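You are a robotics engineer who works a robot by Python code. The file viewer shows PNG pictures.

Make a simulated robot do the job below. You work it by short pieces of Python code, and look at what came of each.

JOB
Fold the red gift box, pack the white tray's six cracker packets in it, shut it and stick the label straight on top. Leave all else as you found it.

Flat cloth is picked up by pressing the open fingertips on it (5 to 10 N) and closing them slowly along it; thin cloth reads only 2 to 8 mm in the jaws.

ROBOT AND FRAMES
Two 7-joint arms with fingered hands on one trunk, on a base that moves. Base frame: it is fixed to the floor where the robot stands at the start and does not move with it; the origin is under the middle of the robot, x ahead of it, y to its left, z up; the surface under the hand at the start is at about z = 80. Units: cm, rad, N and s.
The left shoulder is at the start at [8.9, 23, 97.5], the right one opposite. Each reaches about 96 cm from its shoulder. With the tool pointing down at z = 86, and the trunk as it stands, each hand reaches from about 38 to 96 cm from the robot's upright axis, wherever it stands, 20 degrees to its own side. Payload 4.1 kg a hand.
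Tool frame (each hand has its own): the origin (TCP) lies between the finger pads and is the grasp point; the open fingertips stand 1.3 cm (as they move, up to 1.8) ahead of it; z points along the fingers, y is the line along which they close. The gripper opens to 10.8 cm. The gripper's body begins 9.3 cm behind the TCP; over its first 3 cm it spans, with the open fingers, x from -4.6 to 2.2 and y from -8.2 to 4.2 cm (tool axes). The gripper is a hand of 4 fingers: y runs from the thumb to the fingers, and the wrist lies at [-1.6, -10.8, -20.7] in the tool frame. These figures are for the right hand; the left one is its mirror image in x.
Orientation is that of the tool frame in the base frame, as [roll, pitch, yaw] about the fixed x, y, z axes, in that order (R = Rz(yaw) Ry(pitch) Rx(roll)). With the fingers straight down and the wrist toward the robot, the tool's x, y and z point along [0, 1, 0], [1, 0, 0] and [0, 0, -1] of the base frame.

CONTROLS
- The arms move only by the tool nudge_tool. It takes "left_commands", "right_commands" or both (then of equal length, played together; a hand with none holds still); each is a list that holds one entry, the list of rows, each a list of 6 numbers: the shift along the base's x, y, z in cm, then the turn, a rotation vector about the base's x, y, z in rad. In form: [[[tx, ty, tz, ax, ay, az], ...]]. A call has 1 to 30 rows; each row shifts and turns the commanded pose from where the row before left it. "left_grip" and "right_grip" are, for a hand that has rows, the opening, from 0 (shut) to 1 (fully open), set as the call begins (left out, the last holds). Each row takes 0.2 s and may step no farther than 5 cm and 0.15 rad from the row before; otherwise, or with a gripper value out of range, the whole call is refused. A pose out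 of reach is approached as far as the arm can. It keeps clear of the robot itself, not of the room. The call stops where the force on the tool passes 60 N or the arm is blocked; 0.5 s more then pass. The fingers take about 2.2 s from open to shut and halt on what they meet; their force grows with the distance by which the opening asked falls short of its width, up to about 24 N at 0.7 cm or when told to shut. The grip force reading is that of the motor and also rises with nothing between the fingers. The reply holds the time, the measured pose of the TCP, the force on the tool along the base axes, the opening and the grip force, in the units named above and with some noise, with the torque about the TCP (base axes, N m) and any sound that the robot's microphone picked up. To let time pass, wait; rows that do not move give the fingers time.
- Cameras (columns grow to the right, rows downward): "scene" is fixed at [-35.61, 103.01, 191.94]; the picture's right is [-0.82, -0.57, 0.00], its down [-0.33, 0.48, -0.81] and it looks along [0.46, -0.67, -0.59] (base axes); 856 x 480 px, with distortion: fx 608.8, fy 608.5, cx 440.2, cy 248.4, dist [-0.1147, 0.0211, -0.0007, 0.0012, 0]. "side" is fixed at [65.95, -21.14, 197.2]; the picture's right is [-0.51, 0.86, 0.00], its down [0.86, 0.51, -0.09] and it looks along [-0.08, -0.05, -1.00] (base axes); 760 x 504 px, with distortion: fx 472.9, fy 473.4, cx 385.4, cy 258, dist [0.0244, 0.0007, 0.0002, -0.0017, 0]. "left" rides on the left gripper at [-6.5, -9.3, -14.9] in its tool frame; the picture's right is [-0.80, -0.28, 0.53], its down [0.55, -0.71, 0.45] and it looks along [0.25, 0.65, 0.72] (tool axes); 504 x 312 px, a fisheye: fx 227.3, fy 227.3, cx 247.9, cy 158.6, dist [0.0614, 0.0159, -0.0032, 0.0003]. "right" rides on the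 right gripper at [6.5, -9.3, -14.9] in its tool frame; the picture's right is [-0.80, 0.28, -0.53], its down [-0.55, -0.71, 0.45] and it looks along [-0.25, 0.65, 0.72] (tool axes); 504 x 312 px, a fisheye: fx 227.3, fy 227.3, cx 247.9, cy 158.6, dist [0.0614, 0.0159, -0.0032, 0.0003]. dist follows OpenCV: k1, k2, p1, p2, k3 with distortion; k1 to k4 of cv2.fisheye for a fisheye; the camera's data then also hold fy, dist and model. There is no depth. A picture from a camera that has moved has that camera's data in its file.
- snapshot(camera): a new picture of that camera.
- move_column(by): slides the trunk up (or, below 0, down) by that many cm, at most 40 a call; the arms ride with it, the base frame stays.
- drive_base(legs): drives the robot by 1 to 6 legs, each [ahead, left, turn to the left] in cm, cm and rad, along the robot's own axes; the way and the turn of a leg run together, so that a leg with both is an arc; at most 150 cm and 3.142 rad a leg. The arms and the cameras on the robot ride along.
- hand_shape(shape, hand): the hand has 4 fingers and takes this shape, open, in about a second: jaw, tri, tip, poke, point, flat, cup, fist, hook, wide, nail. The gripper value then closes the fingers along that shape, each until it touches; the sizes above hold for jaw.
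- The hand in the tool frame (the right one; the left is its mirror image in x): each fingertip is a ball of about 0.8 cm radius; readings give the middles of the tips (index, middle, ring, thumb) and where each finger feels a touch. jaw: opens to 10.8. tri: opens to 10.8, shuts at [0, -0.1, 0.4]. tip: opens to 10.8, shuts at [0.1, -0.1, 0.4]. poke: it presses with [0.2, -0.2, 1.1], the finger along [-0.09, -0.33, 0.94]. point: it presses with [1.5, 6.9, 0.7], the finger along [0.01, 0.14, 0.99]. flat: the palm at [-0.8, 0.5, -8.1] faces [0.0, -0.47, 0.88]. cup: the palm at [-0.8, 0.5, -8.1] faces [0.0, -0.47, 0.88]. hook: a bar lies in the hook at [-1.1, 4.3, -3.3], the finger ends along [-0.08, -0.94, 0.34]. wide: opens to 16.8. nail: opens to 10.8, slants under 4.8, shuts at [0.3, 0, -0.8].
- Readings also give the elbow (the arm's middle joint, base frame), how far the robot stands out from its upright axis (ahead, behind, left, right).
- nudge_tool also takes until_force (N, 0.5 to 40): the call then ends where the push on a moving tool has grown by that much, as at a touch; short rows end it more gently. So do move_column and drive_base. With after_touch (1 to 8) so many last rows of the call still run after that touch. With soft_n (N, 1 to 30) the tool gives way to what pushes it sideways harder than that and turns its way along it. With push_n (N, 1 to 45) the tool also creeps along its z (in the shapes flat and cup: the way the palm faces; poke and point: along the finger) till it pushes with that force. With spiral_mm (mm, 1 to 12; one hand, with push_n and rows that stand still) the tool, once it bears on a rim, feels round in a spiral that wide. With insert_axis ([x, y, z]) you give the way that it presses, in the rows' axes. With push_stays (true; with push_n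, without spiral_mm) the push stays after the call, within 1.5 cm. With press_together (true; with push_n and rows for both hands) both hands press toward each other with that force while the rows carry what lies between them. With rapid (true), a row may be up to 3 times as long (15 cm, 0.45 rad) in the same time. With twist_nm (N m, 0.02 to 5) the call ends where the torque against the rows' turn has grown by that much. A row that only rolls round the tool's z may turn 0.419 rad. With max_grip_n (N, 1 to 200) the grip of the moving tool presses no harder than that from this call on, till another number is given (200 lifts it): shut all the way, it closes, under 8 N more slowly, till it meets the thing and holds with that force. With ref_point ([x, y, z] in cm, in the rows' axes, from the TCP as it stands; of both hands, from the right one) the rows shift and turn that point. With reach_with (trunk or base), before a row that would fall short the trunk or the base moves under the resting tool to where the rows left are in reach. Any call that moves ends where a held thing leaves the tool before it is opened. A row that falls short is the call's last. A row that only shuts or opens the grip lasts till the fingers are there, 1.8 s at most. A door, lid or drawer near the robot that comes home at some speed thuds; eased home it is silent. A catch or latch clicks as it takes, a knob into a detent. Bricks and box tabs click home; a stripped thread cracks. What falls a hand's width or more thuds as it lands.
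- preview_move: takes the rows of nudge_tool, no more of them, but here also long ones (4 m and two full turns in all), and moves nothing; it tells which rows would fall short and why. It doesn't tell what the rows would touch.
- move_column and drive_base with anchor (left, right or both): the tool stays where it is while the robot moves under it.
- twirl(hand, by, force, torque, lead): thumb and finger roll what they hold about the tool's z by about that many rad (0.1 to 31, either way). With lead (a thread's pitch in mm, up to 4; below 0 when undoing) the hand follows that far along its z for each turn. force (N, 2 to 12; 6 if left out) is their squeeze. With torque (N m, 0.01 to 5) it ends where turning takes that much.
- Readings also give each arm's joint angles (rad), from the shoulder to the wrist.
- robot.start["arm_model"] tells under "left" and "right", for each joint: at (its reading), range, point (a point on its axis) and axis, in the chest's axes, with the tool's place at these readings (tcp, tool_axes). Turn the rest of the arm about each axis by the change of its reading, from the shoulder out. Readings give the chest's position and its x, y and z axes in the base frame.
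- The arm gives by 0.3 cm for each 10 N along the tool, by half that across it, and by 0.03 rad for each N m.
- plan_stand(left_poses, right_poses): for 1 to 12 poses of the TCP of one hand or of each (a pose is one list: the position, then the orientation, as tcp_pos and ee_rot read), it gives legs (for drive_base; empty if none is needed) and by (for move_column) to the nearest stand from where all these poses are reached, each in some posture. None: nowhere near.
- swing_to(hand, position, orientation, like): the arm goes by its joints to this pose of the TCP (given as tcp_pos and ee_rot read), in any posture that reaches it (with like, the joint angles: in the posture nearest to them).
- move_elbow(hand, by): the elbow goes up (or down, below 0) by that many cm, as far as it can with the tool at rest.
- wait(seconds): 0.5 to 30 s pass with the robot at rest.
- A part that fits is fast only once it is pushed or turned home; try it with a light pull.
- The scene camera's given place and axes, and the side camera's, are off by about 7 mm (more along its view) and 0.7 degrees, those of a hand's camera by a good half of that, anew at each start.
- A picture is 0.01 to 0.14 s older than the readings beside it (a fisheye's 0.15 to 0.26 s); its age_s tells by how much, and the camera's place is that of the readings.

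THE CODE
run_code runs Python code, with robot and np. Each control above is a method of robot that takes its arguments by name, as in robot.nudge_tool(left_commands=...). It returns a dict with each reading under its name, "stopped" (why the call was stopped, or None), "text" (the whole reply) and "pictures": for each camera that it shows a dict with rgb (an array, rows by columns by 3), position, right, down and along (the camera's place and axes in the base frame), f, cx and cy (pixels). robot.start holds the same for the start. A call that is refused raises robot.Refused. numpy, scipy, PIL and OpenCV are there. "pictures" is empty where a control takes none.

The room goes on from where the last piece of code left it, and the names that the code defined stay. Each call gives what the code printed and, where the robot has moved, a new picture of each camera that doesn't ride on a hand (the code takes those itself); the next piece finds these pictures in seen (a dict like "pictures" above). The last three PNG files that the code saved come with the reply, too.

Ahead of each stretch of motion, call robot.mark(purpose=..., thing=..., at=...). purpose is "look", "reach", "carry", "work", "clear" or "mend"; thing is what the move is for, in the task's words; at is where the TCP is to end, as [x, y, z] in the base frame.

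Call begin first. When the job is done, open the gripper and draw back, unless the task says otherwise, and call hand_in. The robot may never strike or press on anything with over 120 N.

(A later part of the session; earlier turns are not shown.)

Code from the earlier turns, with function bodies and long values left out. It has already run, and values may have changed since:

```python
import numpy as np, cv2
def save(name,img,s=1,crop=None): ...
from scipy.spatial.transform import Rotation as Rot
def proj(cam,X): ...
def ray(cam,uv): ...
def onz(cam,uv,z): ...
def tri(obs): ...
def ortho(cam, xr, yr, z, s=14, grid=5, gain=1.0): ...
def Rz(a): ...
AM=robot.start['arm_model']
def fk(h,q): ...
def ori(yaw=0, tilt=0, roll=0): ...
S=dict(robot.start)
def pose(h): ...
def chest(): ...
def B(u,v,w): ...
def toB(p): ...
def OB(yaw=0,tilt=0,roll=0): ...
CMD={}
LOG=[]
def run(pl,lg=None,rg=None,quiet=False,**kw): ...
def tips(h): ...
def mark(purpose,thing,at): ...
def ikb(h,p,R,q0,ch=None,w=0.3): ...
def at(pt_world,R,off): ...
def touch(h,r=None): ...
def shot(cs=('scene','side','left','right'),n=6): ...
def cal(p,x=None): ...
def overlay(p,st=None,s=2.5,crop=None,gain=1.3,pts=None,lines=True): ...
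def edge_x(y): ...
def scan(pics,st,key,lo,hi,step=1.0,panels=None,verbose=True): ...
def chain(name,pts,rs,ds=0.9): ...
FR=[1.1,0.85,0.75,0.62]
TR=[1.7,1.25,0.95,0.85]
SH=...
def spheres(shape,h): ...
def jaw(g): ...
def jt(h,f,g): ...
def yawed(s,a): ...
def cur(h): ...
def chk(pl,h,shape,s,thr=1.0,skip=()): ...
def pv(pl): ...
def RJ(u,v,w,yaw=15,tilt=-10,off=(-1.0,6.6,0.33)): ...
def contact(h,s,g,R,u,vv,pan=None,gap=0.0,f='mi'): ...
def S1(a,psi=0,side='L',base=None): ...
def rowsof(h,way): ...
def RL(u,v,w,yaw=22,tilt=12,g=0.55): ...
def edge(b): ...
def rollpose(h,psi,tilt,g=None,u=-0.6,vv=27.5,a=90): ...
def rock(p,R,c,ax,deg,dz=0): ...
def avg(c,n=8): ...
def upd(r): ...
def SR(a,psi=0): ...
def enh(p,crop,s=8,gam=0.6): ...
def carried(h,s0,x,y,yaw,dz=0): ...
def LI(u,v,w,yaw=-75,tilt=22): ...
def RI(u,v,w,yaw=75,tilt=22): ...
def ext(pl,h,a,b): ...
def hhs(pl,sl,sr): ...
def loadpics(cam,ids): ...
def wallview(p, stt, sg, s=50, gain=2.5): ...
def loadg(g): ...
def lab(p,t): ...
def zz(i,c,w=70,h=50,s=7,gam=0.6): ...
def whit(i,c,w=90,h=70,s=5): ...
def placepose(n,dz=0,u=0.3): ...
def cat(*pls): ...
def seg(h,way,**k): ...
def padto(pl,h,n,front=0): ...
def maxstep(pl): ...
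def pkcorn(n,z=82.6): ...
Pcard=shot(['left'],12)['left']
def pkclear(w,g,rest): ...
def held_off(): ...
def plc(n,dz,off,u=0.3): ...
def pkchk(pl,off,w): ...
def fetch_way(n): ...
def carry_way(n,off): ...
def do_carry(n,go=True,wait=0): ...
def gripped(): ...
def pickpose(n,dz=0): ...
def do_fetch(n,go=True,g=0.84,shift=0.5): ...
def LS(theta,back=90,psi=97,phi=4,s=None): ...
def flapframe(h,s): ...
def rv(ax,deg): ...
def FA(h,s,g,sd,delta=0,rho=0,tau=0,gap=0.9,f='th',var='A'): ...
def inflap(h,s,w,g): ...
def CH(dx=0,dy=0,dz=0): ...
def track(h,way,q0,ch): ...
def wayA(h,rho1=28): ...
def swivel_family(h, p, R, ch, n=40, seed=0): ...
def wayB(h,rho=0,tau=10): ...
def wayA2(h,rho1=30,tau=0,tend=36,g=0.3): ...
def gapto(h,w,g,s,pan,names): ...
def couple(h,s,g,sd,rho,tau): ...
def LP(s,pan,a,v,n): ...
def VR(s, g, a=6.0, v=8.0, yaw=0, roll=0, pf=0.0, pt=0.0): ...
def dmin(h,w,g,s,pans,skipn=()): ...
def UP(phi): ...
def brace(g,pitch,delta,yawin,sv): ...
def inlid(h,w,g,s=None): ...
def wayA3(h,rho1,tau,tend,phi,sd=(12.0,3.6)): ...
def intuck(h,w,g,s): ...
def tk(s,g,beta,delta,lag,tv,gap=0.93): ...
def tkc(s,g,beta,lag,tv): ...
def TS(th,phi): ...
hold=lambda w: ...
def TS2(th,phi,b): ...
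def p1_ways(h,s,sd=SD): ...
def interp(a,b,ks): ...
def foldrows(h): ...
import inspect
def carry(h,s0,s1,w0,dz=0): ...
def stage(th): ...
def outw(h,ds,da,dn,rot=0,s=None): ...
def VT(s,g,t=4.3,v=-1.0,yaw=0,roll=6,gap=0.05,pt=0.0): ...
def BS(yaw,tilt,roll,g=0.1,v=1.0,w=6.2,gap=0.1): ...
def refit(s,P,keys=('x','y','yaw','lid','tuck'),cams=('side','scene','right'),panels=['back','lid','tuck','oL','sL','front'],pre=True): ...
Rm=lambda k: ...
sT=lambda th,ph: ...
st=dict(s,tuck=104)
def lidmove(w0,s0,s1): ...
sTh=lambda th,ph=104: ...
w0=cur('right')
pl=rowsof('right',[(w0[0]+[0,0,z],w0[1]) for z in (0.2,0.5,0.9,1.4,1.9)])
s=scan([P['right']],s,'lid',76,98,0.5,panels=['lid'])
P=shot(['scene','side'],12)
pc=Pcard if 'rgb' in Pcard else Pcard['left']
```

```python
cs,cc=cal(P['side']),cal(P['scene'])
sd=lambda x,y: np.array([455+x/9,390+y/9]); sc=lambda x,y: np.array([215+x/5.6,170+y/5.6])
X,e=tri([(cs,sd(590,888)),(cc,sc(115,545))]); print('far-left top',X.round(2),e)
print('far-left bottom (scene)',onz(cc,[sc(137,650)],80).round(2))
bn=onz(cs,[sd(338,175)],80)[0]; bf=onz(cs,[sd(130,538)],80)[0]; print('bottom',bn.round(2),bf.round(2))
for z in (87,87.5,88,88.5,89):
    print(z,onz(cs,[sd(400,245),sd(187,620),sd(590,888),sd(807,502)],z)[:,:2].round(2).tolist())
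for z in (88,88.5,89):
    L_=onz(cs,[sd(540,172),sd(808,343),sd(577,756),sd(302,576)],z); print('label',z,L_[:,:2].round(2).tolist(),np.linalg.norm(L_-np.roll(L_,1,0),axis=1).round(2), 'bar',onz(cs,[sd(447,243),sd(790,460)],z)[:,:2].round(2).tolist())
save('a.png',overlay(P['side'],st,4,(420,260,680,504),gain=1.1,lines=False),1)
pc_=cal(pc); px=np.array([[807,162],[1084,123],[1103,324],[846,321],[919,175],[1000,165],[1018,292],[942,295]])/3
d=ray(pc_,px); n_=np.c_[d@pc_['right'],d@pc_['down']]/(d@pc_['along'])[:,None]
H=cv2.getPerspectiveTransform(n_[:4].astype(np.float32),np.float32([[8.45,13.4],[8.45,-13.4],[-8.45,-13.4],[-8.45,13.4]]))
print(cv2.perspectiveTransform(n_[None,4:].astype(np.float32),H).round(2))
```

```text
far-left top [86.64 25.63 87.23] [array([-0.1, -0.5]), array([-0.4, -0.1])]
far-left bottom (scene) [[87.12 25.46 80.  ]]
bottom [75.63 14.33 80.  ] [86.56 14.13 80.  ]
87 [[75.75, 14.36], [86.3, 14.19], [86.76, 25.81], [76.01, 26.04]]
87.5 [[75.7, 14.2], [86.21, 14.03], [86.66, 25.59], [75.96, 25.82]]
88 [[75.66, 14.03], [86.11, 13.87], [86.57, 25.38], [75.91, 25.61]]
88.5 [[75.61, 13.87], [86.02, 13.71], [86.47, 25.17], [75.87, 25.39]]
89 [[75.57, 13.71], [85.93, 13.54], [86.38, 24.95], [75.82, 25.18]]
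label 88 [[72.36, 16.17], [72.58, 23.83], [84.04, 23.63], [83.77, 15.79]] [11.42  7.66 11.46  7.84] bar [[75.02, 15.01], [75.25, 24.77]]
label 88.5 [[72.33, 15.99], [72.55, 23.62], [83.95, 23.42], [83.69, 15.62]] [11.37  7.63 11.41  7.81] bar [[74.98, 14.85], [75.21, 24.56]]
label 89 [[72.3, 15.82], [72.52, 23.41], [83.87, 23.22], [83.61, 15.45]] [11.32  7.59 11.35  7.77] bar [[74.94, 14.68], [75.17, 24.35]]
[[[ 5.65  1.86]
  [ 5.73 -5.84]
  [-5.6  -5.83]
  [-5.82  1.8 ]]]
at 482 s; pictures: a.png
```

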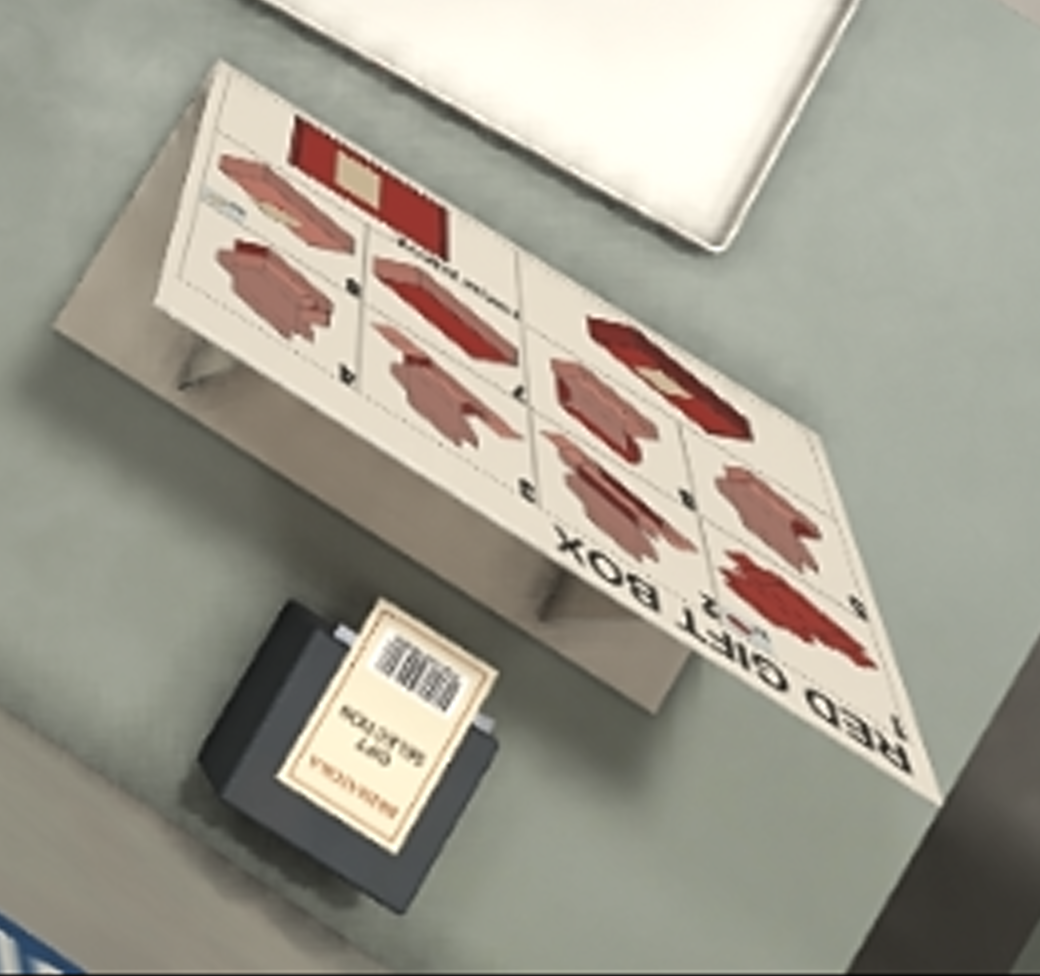

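```python
sd2=lambda x,y: np.array([420+x/4,260+y/4])
CARD={}
for k,a,b in (('BR',(220,60),(1075,595)),('TR',(155,300),(828,70)),('TL',(942,805),(150,478)),('BL',(820,435),(480,1070))):
    X,e=tri([(cs,sd2(*a)),(cc,sc(*b))]); CARD[k]=X; print(k,X.round(1),e)
print('foot',onz(cs,[sd2(53,327),sd2(655,714),sd2(185,385),sd2(540,618),sd2(215,340),sd2(562,568)],80.2).round(1).tolist())
print('board',onz(cs,[sd2(0,705),sd2(400,970)],80).round(1).tolist())
for k,v in SH.items(): print(k,{f:np.round(v[f],1).tolist() for f in v})
print(FR,TR)
for h in ('left','right'): print(h,S[h+'_joint angles'],np.round(ikb(h,*pose(h),S[h+'_joint angles'],w=0.001)[3],1).tolist(),S[h+'_elbow'])
print([ (l['time'],l.get('right_shape'),l.get('left_shape')) for l in LOG if l.get('right_shape') not in ('jaw',None) or l.get('left_shape') not in ('jaw',None)][:60])
```

```text
BR [49.8 -5.2 80.7] [array([-0. , -0.1]), array([-0.,  0.])]
TR [ 64.7  -5.9 106.6] [array([-0.1, -0.3]), array([-0.2, -0. ])]
TL [ 66.2  36.  106.7] [array([-0.1, -0.3]), array([-0.2, -0.1])]
BL [51.1 36.6 80.9] [array([-0. , -0.1]), array([-0.1, -0. ])]
foot [[69.0, -5.9, 80.2], [70.4, 36.1, 80.2], [67.9, 2.7, 80.2], [69.1, 27.6, 80.2], [64.7, 2.9, 80.2], [65.8, 27.4, 80.2]]
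board [[89.8, 2.4, 80.0], [90.9, 30.2, 80.0]]
nailo {'ix': [[0.9, 3.3, -7.9], [0.4, 4.7, -3.2], [0.1, 5.5, -0.8], [0.0, 5.9, 0.3]], 'th': [[0.0, -3.6, -9.8], [-0.3, -5.2, -5.2], [-0.5, -5.6, -1.7], [-0.7, -6.1, 0.2]], 'mi': [[-1.1, 3.6, -7.9], [-1.1, 3.0, -3.0], [-1.0, 0.4, -3.2], [-1.0, -0.4, -5.1]], 'ri': [[-3.1, 3.3, -8.0], [-2.9, 2.7, -3.1], [-2.8, 0.2, -3.9], [-2.7, -0.8, -6.0]]}
nail4 {'ix': [[0.9, 3.3, -7.9], [0.5, 5.4, -3.6], [0.2, 4.2, -1.4], [0.2, 2.7, -0.8]], 'th': [[0.0, -3.6, -9.8], [0.0, -4.9, -5.2], [0.0, -4.9, -1.7], [-0.1, -2.8, -0.9]], 'mi': [[-1.1, 3.6, -7.9], [-1.1, 3.0, -3.0], [-1.0, 0.4, -3.2], [-1.0, -0.4, -5.1]], 'ri': [[-3.1, 3.3, -8.0], [-2.9, 2.7, -3.1], [-2.8, 0.2, -3.9], [-2.7, -0.8, -6.0]]}
flat {'ix': [[0.9, 3.3, -7.9], [1.1, 7.2, -5.0], [1.3, 9.3, -3.5], [1.4, 10.4, -2.7]], 'mi': [[-1.1, 3.6, -7.9], [-1.2, 7.9, -4.8], [-1.2, 10.3, -3.1], [-1.2, 11.5, -2.2]], 'ri': [[-3.1, 3.3, -8.0], [-3.3, 7.3, -5.0], [-3.4, 9.5, -3.4], [-3.5, 10.5, -2.6]], 'th': [[0.0, -3.6, -9.8], [0.9, 0.0, -6.5], [1.2, 3.3, -4.3], [1.4, 5.4, -3.0]]}
[1.1, 0.9, 0.8, 0.78] [1.7, 1.25, 0.95, 0.85]
left [0.75, 0.246, -0.977, 1.283, 0.869, -1.433, 2.164] [[-10.5, -25.0, 141.1], [-8.9, -17.8, 141.6], [-0.9, -15.9, 133.6], [18.8, -14.3, 115.3], [26.3, -21.8, 112.2], [43.8, -37.1, 109.6], [43.5, -37.8, 104.2]] [17.87, -14.62, 114.79]
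right [0.541, 0.431, -1.433, 2.002, -0.014, -1.571, 1.717] [[-10.5, -58.1, 141.1], [-9.4, -65.4, 141.4], [-3.7, -69.8, 132.5], [10.3, -77.0, 110.6], [11.7, -66.4, 108.2], [16.5, -43.9, 112.3], [19.5, -43.6, 107.8]] [10.49, -77.42, 110.8]
[(20.8, 'nail', 'nail'), (23.0, 'nail', 'nail'), (27.8, 'nail', 'nail'), (29.0, 'nail', 'nail'), (38.8, 'nail', 'nail'), (48.9, 'nail', 'nail'), (56.4, 'nail', 'nail'), (68.8, 'nail', 'nail'), (71.2, 'flat', 'nail'), (73.6, 'flat', 'nail'), (75.2, 'flat', 'nail'), (76.7, 'flat', 'nail'), (78.4, 'flat', 'nail'), (82.7, 'flat', 'nail'), (85.7, 'nail', 'nail'), (95.0, 'nail', 'nail'), (102.7, 'nail', 'nail'), (104.3, 'nail', 'nail'), (108.0, 'nail', 'nail'), (112.2, 'nail', 'nail'), (114.9, 'nail', 'nail'), (116.4, 'nail', 'nail'), (118.4, 'nail', 'nail'), (120.0, 'nail', 'nail'), (122.9, 'nail', 'nail'), (126.9, 'nail', 'nail'), (129.9, 'nail', 'flat'), (131.8, 'nail', 'flat'), (134.8, 'nail', 'flat'), (137.1, 'flat', 'flat'), (138.8, 'flat', 'flat'), (142.4, 'flat', 'flat'), (146.9, 'flat', 'flat'), (148.0, 'flat', 'flat'), (150.0, 'flat', 'flat'), (153.4, 'flat', 'flat'), (155.6, 'flat', 'flat'), (159.2, 'flat', 'flat'), (161.7, 'flat', 'flat'), (164.3, 'flat', 'flat'), (166.6, 'flat', 'flat'), (168.5, 'flat', 'flat'), (170.2, 'flat', 'flat'), (172.4, 'flat', 'flat'), (176.7, 'flat', 'flat'), (181.2, 'flat', 'flat'), (184.9, 'flat', 'flat'), (186.8, 'flat', 'flat'), (190.6, 'flat', 'flat'), (193.8, 'jaw', 'flat'), (194.9, 'jaw', 'flat'), (198.2, 'jaw', 'flat')]
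at 482 s; pictures: none, as the robot has not moved
```

```python
def tipm(g):
    y=0.8+5.2*g
    m=dict(SH['nailo']); m['ix']=[[0.9,3.3,-7.9],[0.5,4.0+1.3*g,-3.3],[0.2,2.0+3.7*g,-0.9],[0.1-0.1*g,y,0.4]]
    m['th']=[list(p) for p in jaw(g)['th']]; return m
def rectdist(X,o,e1,e2,l1,l2):
    d=X-o; a=np.clip(d@e1,0,l1); b=np.clip(d@e2,0,l2); return np.linalg.norm(d-np.outer(a,e1)-np.outer(b,e2),axis=1)
e1=CARD['BL']-CARD['BR']; l1=np.linalg.norm(e1); e1/=l1; e2=CARD['TR']-CARD['BR']; e2-=e1*(e2@e1); l2=np.linalg.norm(e2); e2/=l2
def boxdist(X,lo,hi): return np.linalg.norm(np.maximum(np.maximum(np.array(lo)-X,X-np.array(hi)),0),axis=1)
def room(X,rs):
    return {'card':rectdist(X,CARD['BR'],e1,e2,l1,l2)-0.3-rs,
            'strut':np.minimum(*[np.maximum(boxdist(X,[55,y-0.3,80],[68.3,y+0.3,100]),(X[:,0]-68.3)*0.94+(X[:,2]-80)*0.35) for y in (2.8,27.5)])-rs,
            'board':88.5-X[:,0]-rs,'table':np.hypot(np.maximum(edge_x(X[:,1])-X[:,0],0),np.maximum(X[:,2]-80,0))-rs,
            'disp':np.minimum(boxdist(X,[75.7,14.3,80],[86.6,25.9,87.2]),boxdist(X,[74.7,15.2,86.4],[75.7,25,87.2]))-rs}
def armsph(el):
    L=chain('up',[el[1],el[3]],[7,6.5],3)+chain('fo',[el[3],el[4],el[5]],[7,6,6],2)
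    return [l[0] for l in L],np.array([l[1] for l in L]),np.array([l[2] for l in L])
def rclear(h,shape,w,el=None,thr=4):
    nm,Pn,rs=spheres(shape,h); X=w[0]+Pn@w[1].T
    if el is not None:
        n2,X2,r2=armsph(el); nm=nm+n2; X=np.vstack([X,X2]); rs=np.r_[rs,r2]
    out={}
    for k,d in room(X,rs).items():
        i=d.argmin()
        if d[i]<thr: out[k]=(nm[i],round(float(d[i]),1))
    return out
def CHB(bx,by,hd=0,z=141.1):
    R=Rz(hd); return (np.array([bx,by,z])+R@[0.76,0.25,0],R)
def family(h,w,ch,n=14,seed=0):
    rg=np.random.default_rng(seed); lo,hi=np.array(AM[h]['range']).T; out=[]
    for i in range(n):
        q0=np.array([0.7,0.4,-0.8,1.3,0,-0.5,0])+rg.uniform(-1,1,7)*[0.7,0.5,1,0.6,1.8,1.2,2.5]
        q,e,m,el=ikb(h,w[0],w[1],q0,ch)
        if e<0.05 and not any(np.abs(q-o[0]).max()<0.2 for o in out): out.append((q,m,el))
    return sorted(out,key=lambda o:-o[1])
PK=(np.array([73.5,17.7,87.4]),ori(88.5,82,0))
print(PK[1].round(2),rclear('right',tipm(0.25),PK,thr=9))
PLc=(B(-3.35,-4.5,13),rv(B(0,1,0)-B(0,0,0),29)@OB(90,90,0))
for bx,by,z in ((5,-5,135),(10,-5,135),(10,-15,135),(10,-15,125),(5,-10,125),(0,-10,120),(12,-25,130)):
    ch=CHB(bx,by,0,z); print('stand',bx,by,z)
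    for q,m,el in family('right',PK,ch,8)[:3]: print('   pick',q.round(2),round(m,2),el[3].round(),rclear('right',tipm(0.25),PK,el,6).get('card'))
    for q,m,el in family('right',PLc,ch,8)[:2]: print('   place',q.round(2),round(m,2),el[3].round())
```

```text
[[-1.    0.    0.03]
 [ 0.03  0.14  0.99]
 [ 0.    0.99 -0.14]] {'strut': ('camT', -0.7), 'board': ('wristT', 8.8), 'table': ('wristT', -5.2), 'disp': ('ri2', 0.3)}
stand 5 -5 135
   place [-0.32  0.9  -0.71  1.12  0.1   1.91  1.04] 0.1 [  4. -57. 111.]
   place [-0.37  0.48  0.48  1.2   2.67 -2.01 -1.19] 0.0 [  1. -47. 103.]
stand 10 -5 135
   place [-0.39  0.94 -0.76  1.14  0.09  1.96  0.95] 0.05 [  7. -58. 112.]
   place [-0.48  0.6   0.29  1.19  2.82 -2.01 -1.36] 0.0 [  2. -50. 107.]
stand 10 -15 135
   place [-0.36  0.99 -1.    1.44  0.14  1.72  0.72] 0.29 [  7. -69. 113.]
   place [-0.03  1.11 -1.26  1.32 -2.72 -1.82 -2.37] 0.14 [ 18. -71. 115.]
stand 10 -15 125
   place [-0.4   1.28 -1.07  1.83  0.25  1.61  0.59] 0.4 [  9. -74. 113.]
   place [-0.16  1.35 -1.08  1.7  -2.7  -1.68 -2.36] 0.16 [ 15. -75. 114.]
stand 5 -10 125
   place [-0.46  1.19 -0.76  1.69  0.23  1.64  0.88] 0.37 [  2. -68. 111.]
   place [-0.12  1.35 -0.99  1.55 -2.65 -1.75 -2.18] 0.21 [ 11. -70. 114.]
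stand 0 -10 120
   place [-0.47  1.23 -0.61  1.81  0.28  1.51  0.98] 0.49 [ -2. -68. 107.]
   place [-0.09  1.44 -0.91  1.65 -2.57 -1.67 -2.1 ] 0.29 [  8. -71. 113.]
stand 12 -25 130
   place [-0.32  1.09 -1.24  1.82  0.2   1.44  0.46] 0.57 [ 11. -81. 111.]
   place [-0.04  1.14 -1.31  1.7  -2.73 -1.53 -2.56] 0.13 [ 19. -82. 112.]
at 482 s; pictures: none, as the robot has not moved
```

```python
PK=(np.array([73.5,17.7,87.4]),ori(-91.5,-82,0))
print(PK[1].round(2),rclear('right',tipm(0.25),PK,thr=9))
PLc=(B(-3.35,-4.5,13),rv(B(0,1,0)-B(0,0,0),29)@OB(-90,-90,0))
for bx,by,z in ((5,-5,135),(10,-5,135),(10,-15,135),(10,-15,125),(5,-10,125),(0,-10,120),(12,-25,130)):
    ch=CHB(bx,by,0,z); print('stand',bx,by,z)
    for q,m,el in family('right',PK,ch,8)[:3]: print('   pick',q.round(2),round(m,2),el[3].round(),rclear('right',tipm(0.25),PK,el,9).get('card'))
    for q,m,el in family('right',PLc,ch,8)[:2]: print('   place',q.round(2),round(m,2),el[3].round())
```

```text
[[ 1.   -0.    0.03]
 [-0.03 -0.14  0.99]
 [ 0.   -0.99 -0.14]] {'card': ('wristT', 3.0), 'strut': ('palm0', 3.4), 'board': ('camT', 6.3), 'table': ('ix1', 2.7), 'disp': ('ixT', 0.8)}
stand 5 -5 135
   pick [ 1.04 -0.04 -1.06  0.63  1.65 -0.79  2.04] 0.36 [ 45. -18. 116.] ('fo1', -5.3)
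   place [-0.24  1.53 -0.93  1.61 -0.53  1.13 -2.07] 0.88 [ 10. -67. 131.]
   place [-0.51  1.36 -0.21  1.86  2.27 -1.27  1.65] 0.59 [  5. -65. 128.]
stand 10 -5 135
   pick [ 0.97  0.09 -1.37  0.62 -1.03  0.66 -1.41] 0.49 [ 50. -24. 114.] ('fo1', -2.4)
   pick [ 0.84  0.06 -1.01  1.06  1.27 -0.82  2.36] 0.46 [ 47. -24. 110.] ('fo1', -3.8)
   place [-0.33  1.58 -0.98  1.67 -0.47  1.06 -2.21] 0.79 [ 14. -67. 133.]
   place [-0.62  1.44 -0.25  1.9   2.34 -1.17  1.52] 0.52 [  9. -66. 131.]
stand 10 -15 135
   place [-0.33  1.52 -0.97  1.9  -0.62  0.83 -2.  ] 0.61 [ 13. -76. 131.]
   place [-0.43  1.51 -0.57  2.17  2.28 -0.83  1.66] 0.34 [ 13. -76. 132.]
stand 10 -15 125
   pick [ 1.2  -0.03 -1.46  0.6  -0.99  0.66 -1.16] 0.37 [ 53. -27. 110.] ('fo1', -1.0)
   pick [ 1.07 -0.03 -1.12  1.05  1.31 -0.8   2.63] 0.37 [ 51. -28. 107.] ('fo1', -2.2)
   place [-0.23  1.86 -1.15  2.19 -0.36  0.76 -2.2 ] 0.33 [ 17. -76. 133.]
   place [-0.86  1.15  0.09  2.04 -1.08  1.34 -1.45] 0.29 [ -1. -71. 117.]
stand 5 -10 125
   pick [ 1.16  0.04 -1.17  0.93  1.58 -0.78  2.42] 0.44 [ 48. -25. 110.] ('fo1', -3.4)
   pick [ 1.22  0.   -1.54  0.48 -0.74  0.74 -1.37] 0.41 [ 48. -23. 111.] ('fo1', -2.5)
   place [-0.16  1.84 -1.08  2.   -0.35  0.95 -2.11] 0.51 [ 13. -71. 132.]
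   place [-0.29  1.84 -0.59  2.15  2.72 -0.94  1.45] 0.14 [ 14. -71. 133.]
stand 0 -10 120
   pick [ 1.31 -0.08 -1.    0.56  1.7  -0.93  2.17] 0.32 [ 43. -19. 110.] ('fo1', -5.2)
   place [-0.02  1.9  -1.06  2.01 -0.33  1.04 -1.98] 0.5 [  9. -71. 130.]
   place [-0.66  1.45 -0.    1.9  -0.78  1.32 -1.5 ] 0.49 [ -1. -71. 117.]
stand 12 -25 130
   place [-0.37  1.5  -0.92  2.2  -0.9   0.61 -1.66] 0.31 [ 15. -86. 125.]
   place [ 1.19  1.29 -2.57  2.25 -2.59 -0.41  0.35] 0.0 [ 41. -81. 130.]
at 482 s; pictures: none, as the robot has not moved
```

```python
def fkf(h,q,ch):
    m=AM[h]; R=np.eye(3); t=np.zeros(3); pts=[]; axs=[]
    for i in range(7):
        p=np.array(m['point'][i]); a=np.array(m['axis'][i]); a=a/np.linalg.norm(a)
        pts.append(R@p+t); axs.append(R@a)
        Ri=Rot.from_rotvec(a*(q[i]-m['at'][i])).as_matrix(); t=t+R@(p-Ri@p); R=R@Ri
    return np.array(pts)@ch[1].T+ch[0],np.array(axs)@ch[1].T
ims=[]
for c,crop,sc_ in (('side',(300,0,680,230),4),('scene',(450,60,780,270),4.606)):
    im=overlay(P[c],st,sc_,crop,gain=1.2,lines=False); cm=cal(P[c])
    for h in ('left','right'):
        pts,axs=fkf(h,S[h+'_joint angles'],chest())
        for i in range(2,7):
            uv=(proj(cm,np.array([pts[i],pts[i]+5*axs[i],pts[i]-5*axs[i]]))-crop[:2])*sc_
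            cv2.line(im,tuple(uv[1].astype(int)),tuple(uv[2].astype(int)),(0,255,0),1); cv2.circle(im,tuple(uv[0].astype(int)),4,(255,0,255),-1); cv2.putText(im,str(i+1),tuple(uv[1].astype(int)),0,0.7,(255,255,0),2)
    ims.append(im)
save('a.png',ims[0]); save('b.png',ims[1])
for h in ('left','right'):
    pts,axs=fkf(h,S[h+'_joint angles'],chest()); p,R=pose(h); print(h,((pts[5:]-p)@R).round(1),(axs[5:]@R).round(2),np.linalg.norm(np.diff(pts,axis=0),axis=1).round(1))
```

```text
left [[  1.8 -10.8 -20.9]
 [  1.8  -7.5 -16.5]] [[ 0.56 -0.66  0.5 ]
 [ 0.   -0.6  -0.8 ]] [ 7.4 11.5 27.  11.  23.4  5.5]
right [[ -1.4 -11.  -20.8]
 [ -1.4  -7.7 -16.4]] [[ 0.15  0.79 -0.6 ]
 [-0.    0.6   0.8 ]] [ 7.4 11.5 27.  11.  23.4  5.5]
at 482 s; pictures: a.png, b.png
```

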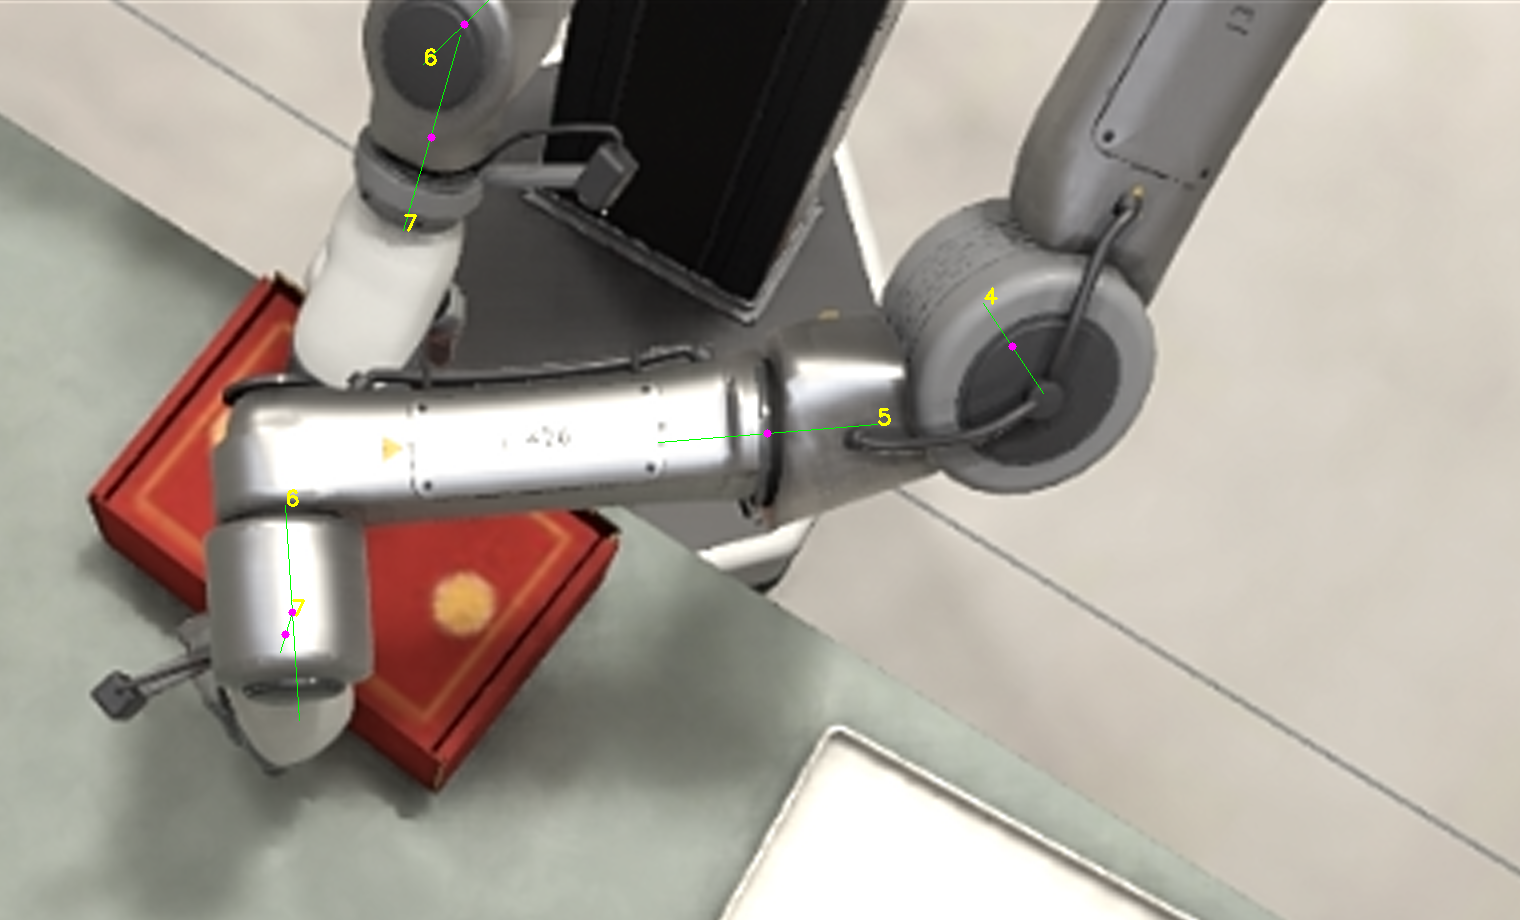

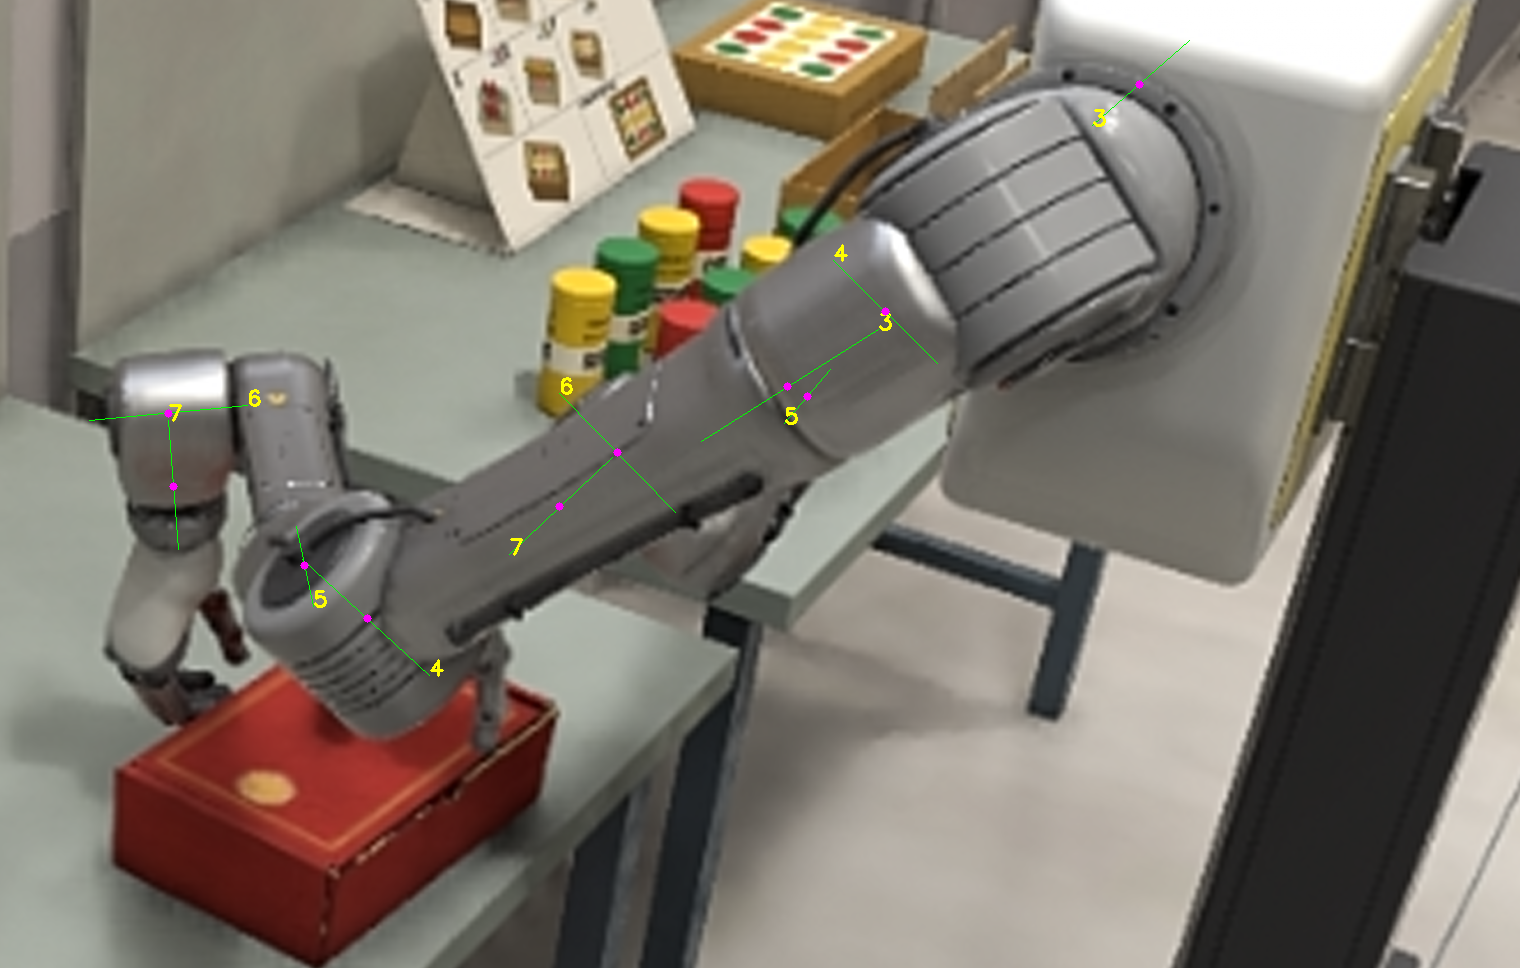

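```python
save('a.png',overlay(P['scene'],st,3,(440,180,800,480),gain=1.7,lines=False),1)
save('b.png',overlay(P['scene'],st,3,(100,280,440,480),gain=1.7,lines=False),1)
print('table corners',onz(cc,[[337,478],[152,327],[610,202]],80).round(1).tolist())
print('leg feet',onz(cc,[[562,364],[583,336]],0).round(1).tolist())
print(S['stands out'], [ (l['time'],l['robot x, y, heading']) for l in LOG[::12]])
```

```text
table corners [[22.3, 55.6, 80.0], [93.4, 51.0, 80.0], [17.0, -78.9, 80.0]]
leg feet [[21.9, -73.6, 0.0], [21.4, -94.3, 0.0]]
[70.1, 28.9, 35.2, 41.2] [(20.8, [-10.7, -41.84, -0.004]), (78.4, [-32.67, -42.1, -0.009]), (122.9, [-32.67, -42.1, -0.009]), (155.6, [-32.67, -42.1, -0.009]), (190.6, [-32.67, -42.1, -0.009]), (219.4, [-32.67, -42.1, -0.009]), (253.2, [-32.68, -42.1, -0.009]), (274.8, [-32.67, -42.1, -0.009]), (301.7, [-32.67, -42.1, -0.009]), (345.6, [-32.67, -42.1, -0.009]), (381.5, [-32.67, -42.1, -0.009]), (423.4, [-32.68, -42.1, -0.009]), (462.9, [-32.68, -42.1, -0.009])]
at 482 s; pictures: a.png, b.png
```

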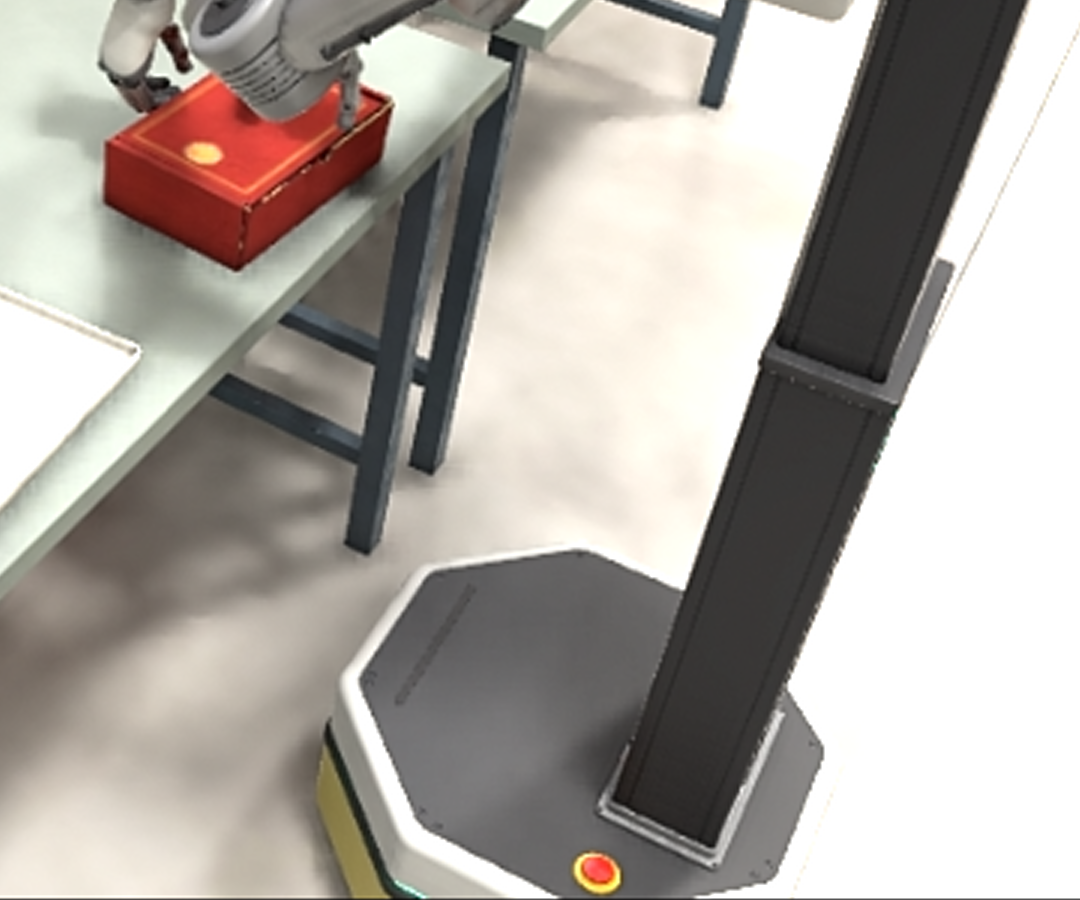

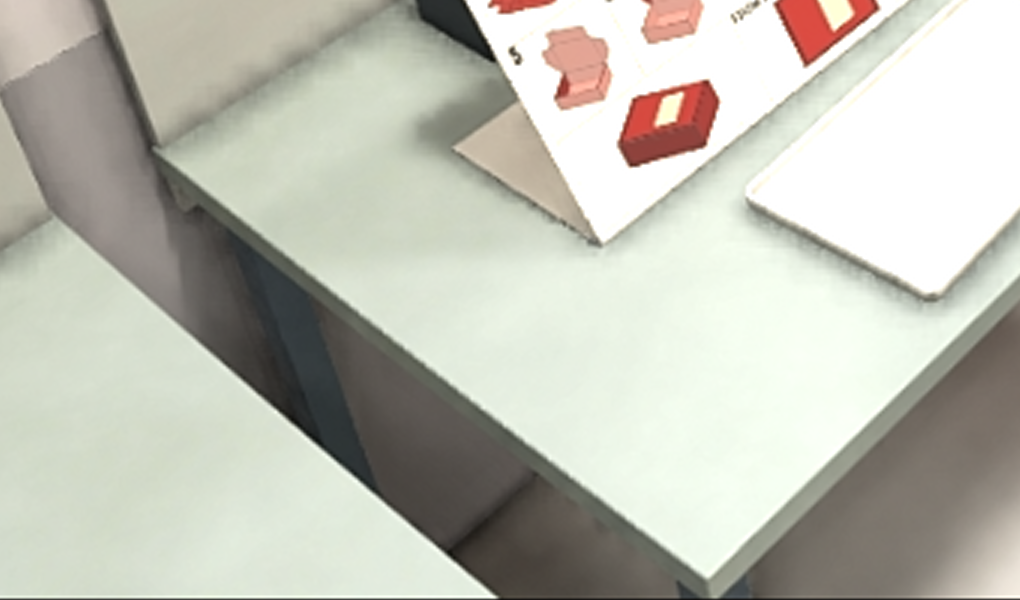

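```python
def armS(h,q,ch):
    p,a=fkf(h,q,ch); d=(p[4]-p[5])@a[5]; ft=p[5]+d*a[5]
    L=chain('up',[p[1],p[2],p[3]],[7.5,6,5.5],3)+[('elb',p[3]+k*a[3],6.6) for k in (-2,0,2)]+chain('fo',[p[3]+0.3*(p[4]-p[3]),p[4],ft],[5,4.3,4.4],1.5)
    L+=chain('wr',[p[5]-1.2*np.sign(d)*a[5],ft],[4.5,4.4],1.2)+chain('l7',[p[5],p[6],p[6]+(p[6]-p[5])*0.45],[4.0,3.6,3.2],1.2)
    return [l[0] for l in L],np.array([l[1] for l in L]),np.array([l[2] for l in L])
def rclear(h,shape,w,q=None,ch=None,thr=4):
    nm,Pn,rs=spheres(shape,h); keep=np.array([not n.startswith('wrist') or (q is None) for n in nm]); nm=[n for n,k in zip(nm,keep) if k]; X=(w[0]+Pn@w[1].T)[keep]; rs=rs[keep]
    if q is not None:
        n2,X2,r2=armS(h,q,ch or chest()); nm=nm+n2; X=np.vstack([X,X2]); rs=np.r_[rs,r2]
    out={}; RM=room(X,rs); RM['box']=boxdist(toB(X),[-9,-13.5,0],[8.7,13.5,8.2])-rs
    for k,d in RM.items():
        i=d.argmin()
        if d[i]<thr: out[k]=(nm[i],round(float(d[i]),1))
    return out
def nullfam(h,w,ch,q0,steps=14,dq=0.12):
    # walk the null space both ways from q0
    lo,hi=np.array(AM[h]['range']).T; pc=ch[1].T@(w[0]-ch[0]); Rc=ch[1].T@w[1]
    def e(q):
        a,B_,_=fk(h,q); return np.r_[a-pc,20*Rot.from_matrix(B_@Rc.T).as_rotvec()]
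    def J(q):
        e0=e(q); return np.array([(e(q+1e-5*np.eye(7)[i])-e0)/1e-5 for i in range(7)]).T
    out=[np.array(q0)]
    for sg in (1,-1):
        q=np.array(q0); prev=None; L=[]
        for k in range(steps):
            n=np.linalg.svd(J(q))[2][-1]
            if prev is None: n=n*sg*np.sign(n[2]+1e-9)
            elif n@prev<0: n=-n
            prev=n; q=q+dq*n
            for _ in range(2): q=q-np.linalg.pinv(J(q))@e(q)
            if (q<lo).any() or (q>hi).any(): break
            L.append(q.copy())
        out=out+L if sg==1 else L[::-1]+out
    return out
PK=(np.array([73.5,17.7,87.4]),ori(-91.5,-86,0)); PKL=(np.array([73.7,22.6,87.4]),ori(88.5,-86,0))
for h,w,stands in (('right',PK,((18,-20,0,125),(18,-28,0.3,120),(15,-28,0.5,120),(18,-20,0.3,130),(18,-30,0.6,130))),('left',PKL,((10,18,0,130),(5,20,-0.2,125),(15,10,0,135),(0,25,0,120)))):
  for sd_ in stands:
    ch=CHB(*sd_); print(h,'stand',sd_); seen_=[]
    for q,m,el in family(h,w,ch,8):
        if np.sign(q[5]) in seen_: continue
        seen_.append(np.sign(q[5])); fam=nullfam(h,w,ch,q,dq=0.2,steps=10)
        print('   ',q.round(2),round(m,2),[(int(fkf(h,x,ch)[0][3][2]),rclear(h,tipm(0.25),w,x,ch,20)['card'][1]) for x in fam[::2]])
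```

```text
right stand (18, -20, 0, 125)
    [ 1.3  -0.03 -1.79  0.88 -0.67  0.32 -1.11] 0.37 [(117, 1.6), (117, 3.1), (116, 4.1), (115, 3.8), (114, 3.6), (112, 3.5), (110, 3.4), (107, 3.3), (105, 3.3), (102, 3.3), (100, 3.3)]
    [ 1.63 -0.11 -1.99  1.17  2.41 -0.04  2.54] 0.29 [(122, -3.7), (122, -3.8), (122, -3.2), (123, -2.1)]
right stand (18, -28, 0.3, 120)
    [ 1.46  0.21 -1.93  1.1  -0.54  0.12 -0.9 ] 0.61 [(113, 2.4), (115, 4.1), (115, 4.0), (116, 3.7), (115, 3.5), (115, 3.3), (113, 3.2), (111, 3.2), (108, 3.2), (104, 3.2), (100, 3.2)]
    [ 0.72 -0.15 -0.63  1.33  0.64 -1.1   2.81] 0.19 [(93, -1.7), (92, -2.6)]
right stand (15, -28, 0.5, 120)
    [ 1.14  0.48 -1.34  1.15 -1.57  0.45 -0.33] 0.88 [(116, 3.6), (116, 3.4), (115, 3.2), (114, 3.2), (111, 3.2), (107, 3.2), (103, 3.2), (99, 3.2), (95, 3.2), (92, 3.2), (90, 3.3)]
    [ 1.39  0.51 -1.92  1.42  0.22 -0.12 -1.7 ] 0.64 [(113, 3.2), (115, 3.2), (116, 3.3), (116, 3.5), (116, 3.7), (115, 4.0), (114, 4.3), (112, 2.6), (108, 1.1), (104, 0.0), (99, -0.8)]
right stand (18, -20, 0.3, 130)
    [ 1.18  0.32 -1.82  1.12 -0.73  0.1  -1.03] 0.72 [(114, 1.6), (115, 3.3), (116, 4.2), (116, 3.9), (116, 3.6), (116, 3.4), (114, 3.3), (112, 3.2), (109, 3.2), (105, 3.2), (102, 3.3)]
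    [ 0.5  -0.06 -0.61  1.39  0.66 -1.03  2.62] 0.34 [(101, -2.1), (98, -2.9), (97, -4.1), (98, -4.4)]
right stand (18, -30, 0.6, 130)
    [ 1.    0.45 -1.37  1.06 -1.63  0.3  -0.34] 0.85 [(117, 3.6), (117, 3.4), (117, 3.3), (117, 3.2), (115, 3.2), (112, 3.2), (108, 3.2), (104, 3.2), (101, 3.2), (99, 3.3), (97, 3.3)]
    [ 1.14  0.48 -1.82  1.26 -0.04 -0.15 -1.61] 0.74 [(115, 3.2), (117, 3.2), (117, 3.3), (117, 3.4), (117, 3.6), (116, 3.9), (115, 4.2), (113, 3.0), (110, 1.4), (107, 0.0)]
left stand (10, 18, 0, 130)
    [ 0.76  0.64 -1.08  1.06 -1.08  0.94 -1.57] 1.03 [(122, 6.4), (120, 6.2), (117, 6.0), (114, 5.8), (111, 5.7), (108, 5.6), (105, 5.6), (103, 5.6), (100, 5.6), (98, 5.6), (98, 4.9)]
    [ 0.67  0.61 -0.82  1.47  1.62 -1.03  2.08] 0.92 [(124, 2.4), (122, 1.6), (119, 0.9), (115, 0.6), (111, 0.5), (106, 0.4), (102, 0.3), (99, 0.0), (97, -0.7), (97, -2.0), (98, -3.5)]
left stand (5, 20, -0.2, 125)
    [ 0.86  0.94 -1.34  1.22 -0.69  0.76 -1.63] 1.19 [(125, 6.1), (123, 6.4), (120, 6.2), (117, 6.0), (115, 5.8), (112, 5.7), (108, 5.6), (105, 5.5), (101, 5.5), (98, 5.5), (96, 5.5)]
    [ 0.62  0.83 -0.71  1.57  1.69 -1.    2.17] 0.83 [(123, 2.1), (121, 1.3), (118, 0.8), (114, 0.5), (110, 0.3), (105, 0.3), (100, 0.3), (96, 0.2), (93, -0.1), (92, -1.2), (93, -2.9)]
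left stand (15, 10, 0, 135)
    [ 0.58  0.74 -1.    1.1  -1.08  0.97 -1.73] 1.04 [(125, 6.4), (122, 6.4), (120, 6.2), (117, 6.0), (114, 5.9), (111, 5.8), (108, 5.7), (105, 5.7), (103, 5.7), (101, 5.2), (100, 3.2)]
    [ 0.49  0.71 -0.74  1.51  1.66 -1.04  1.91] 0.96 [(126, 3.2), (124, 2.2), (121, 1.4), (118, 0.9), (114, 0.6), (109, 0.4), (105, 0.1), (102, -0.4), (100, -1.5), (100, -3.0), (101, -4.5)]
left stand (0, 25, 0, 120)
    [ 0.99  0.46 -0.83  1.16  1.71 -1.12  2.1 ] 0.86 [(117, 1.0), (115, 0.7), (111, 0.5), (107, 0.4), (103, 0.4), (100, 0.2), (97, 0.1), (96, -0.4), (96, -1.3), (98, -2.4)]
    [ 1.07  0.47 -1.19  0.74 -0.91  1.04 -1.55] 0.71 [(118, 6.2), (116, 6.0), (113, 5.9), (110, 5.8), (108, 5.7), (105, 5.6), (103, 5.6), (101, 5.6), (99, 5.6), (98, 5.6), (97, 5.6)]
at 482 s; pictures: none, as the robot has not moved
```

```python
def selfd(h,shape,w,q,ch):
    nm,Pn,rs=spheres(shape,h); X=w[0]+Pn@w[1].T; n2,X2,r2=armS(h,q,ch); k=np.array([not n.startswith('up') for n in n2])
    X=np.vstack([X,X2[k]]); rs=np.r_[rs,r2[k]]; Y=(X-ch[0])@ch[1]
    return round(float(min((boxdist(Y,[-10,-17,-23],[13,17,10])-rs).min(),(boxdist(Y,[-23,-9,-140],[-9,9,0])-rs).min())),1)
PK=(np.array([73.5,17.7,87.4]),ori(-88.5,-86,0))
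LPp=at(B(4.3,-2,8.9),OB(10,-10,-15),jt('left','mi',0.05))
for bx,by,hd in ((12,-22,0.2),(15,-22,0.2),(12,-25,0.4),(15,-28,0.5),(10,-22,0.5),(8,-20,0.5),(12,-18,0.3)):
  for z in (141,130):
    ch=CHB(bx,by,hd,z)
    q,e,m,el=ikb('right',PK[0],PK[1],[1.1,0.4,-1.5,1.1,-1.0,0.3,-0.8],ch)
    s_='%s pick e%.1f m%.2f q4 %.2f %s'%((bx,by,hd,z),e,m,q[3],rclear('right',tipm(0.25),PK,q,ch,9).get('card'))
    if e<0.1: s_+=' fam %.1f'%min(rclear('right',tipm(0.25),PK,x,ch,20)['card'][1] for x in nullfam('right',PK,ch,q,dq=0.2,steps=4))
    q,e,m,el=ikb('right',PLc[0],PLc[1],[-0.3,1.4,-1,1.9,-0.6,0.8,-2],ch)
    s_+=' | place e%.1f m%.2f %s self %.1f'%(e,m,q.round(1),selfd('right',tipm(0),PLc,q,ch))
    q,e,m,el=ikb('left',LPp[0],LPp[1],[0.5,0.2,-1,1.8,0.2,-1.2,1.2],ch)
    s_+=' | L e%.1f m%.2f self %.1f'%(e,m,selfd('left',jaw(0.05),LPp,q,ch)); print(s_)
```

```text
(12, -22, 0.2, 141) pick e2.0 m0.00 q4 0.38 ('fo1', -0.1) | place e0.0 m0.57 [-0.6  1.3 -0.9  1.9 -0.6  0.6 -2.1] self 22.5 | L e0.0 m0.21 self 2.1
(12, -22, 0.2, 130) pick e0.0 m0.42 q4 0.54 ('wr0', 4.5) fam 4.5 | place e0.0 m0.29 [-0.8  1.6 -0.9  2.2 -0.3  0.5 -2.4] self 15.0 | L e0.0 m0.08 self -4.1
(15, -22, 0.2, 141) pick e0.5 m0.00 q4 0.38 ('fo1', 0.6) | place e0.0 m0.51 [-0.6  1.3 -0.9  1.9 -0.6  0.6 -2.2] self 20.3 | L e0.0 m0.22 self 0.7
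(15, -22, 0.2, 130) pick e0.0 m0.46 q4 0.69 ('wr0', 4.4) fam 4.3 | place e0.0 m0.27 [-0.9  1.6 -0.9  2.2 -0.3  0.5 -2.4] self 14.7 | L e0.0 m0.11 self -5.8
(12, -25, 0.4, 141) pick e0.1 m0.15 q4 0.39 ('fo1', 1.0) fam 0.6 | place e0.0 m0.30 [-0.9  1.2 -0.8  1.9 -0.5  0.5 -2.3] self 18.3 | L e0.0 m0.24 self 2.0
(12, -25, 0.4, 130) pick e0.0 m0.64 q4 0.74 ('wr0', 4.3) fam 4.3 | place e0.0 m0.00 [-1.2  1.4 -0.6  2.2 -0.3  0.4 -2.5] self 14.5 | L e0.0 m0.12 self -4.7
(15, -28, 0.5, 141) pick e0.0 m0.44 q4 0.47 ('fo1', 4.5) fam 3.2 | place e0.0 m0.16 [-1.   1.1 -0.7  1.9 -0.5  0.5 -2.4] self 13.0 | L e0.0 m0.32 self 0.9
(15, -28, 0.5, 130) pick e0.0 m0.73 q4 0.88 ('wr0', 4.2) fam 4.2 | place e0.0 m0.00 [-1.2  1.4 -0.8  2.3  0.1  0.3 -3. ] self 12.8 | L e0.0 m0.21 self -5.2
(10, -22, 0.5, 141) pick e0.0 m0.46 q4 0.49 ('fo1', 3.9) fam 2.9 | place e0.0 m0.18 [-1.   1.2 -0.7  1.8 -0.4  0.6 -2.4] self 20.6 | L e0.0 m0.13 self 1.8
(10, -22, 0.5, 130) pick e0.0 m0.84 q4 0.91 ('wr0', 4.3) fam 4.3 | place e0.0 m0.00 [-1.2  1.6 -0.8  2.3  0.2  0.5 -3. ] self 16.9 | L e0.0 m0.03 self -3.2
(8, -20, 0.5, 141) pick e0.0 m0.44 q4 0.48 ('fo1', 3.2) fam 2.2 | place e0.0 m0.20 [-0.9  1.2 -0.7  1.8 -0.3  0.7 -2.5] self 23.4 | L e0.0 m0.06 self 4.0
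(8, -20, 0.5, 130) pick e0.0 m0.86 q4 0.89 ('wr0', 4.3) fam 4.3 | place e0.0 m0.00 [-1.1  1.6 -0.8  2.2  0.3  0.6 -3. ] self 18.9 | L e0.3 m0.00 self -2.5
(12, -18, 0.3, 141) pick e0.0 m0.40 q4 0.43 ('fo1', 3.0) fam 1.9 | place e0.0 m0.40 [-0.8  1.3 -0.9  1.8 -0.4  0.7 -2.4] self 24.1 | L e0.0 m0.10 self 2.5
(12, -18, 0.3, 130) pick e0.0 m0.68 q4 0.86 ('wr0', 4.3) fam 4.3 | place e0.0 m0.12 [-0.7  1.7 -1.1  2.2  0.1  0.6 -2.9] self 18.1 | L e0.0 m0.00 self -2.6
at 482 s; pictures: none, as the robot has not moved
```

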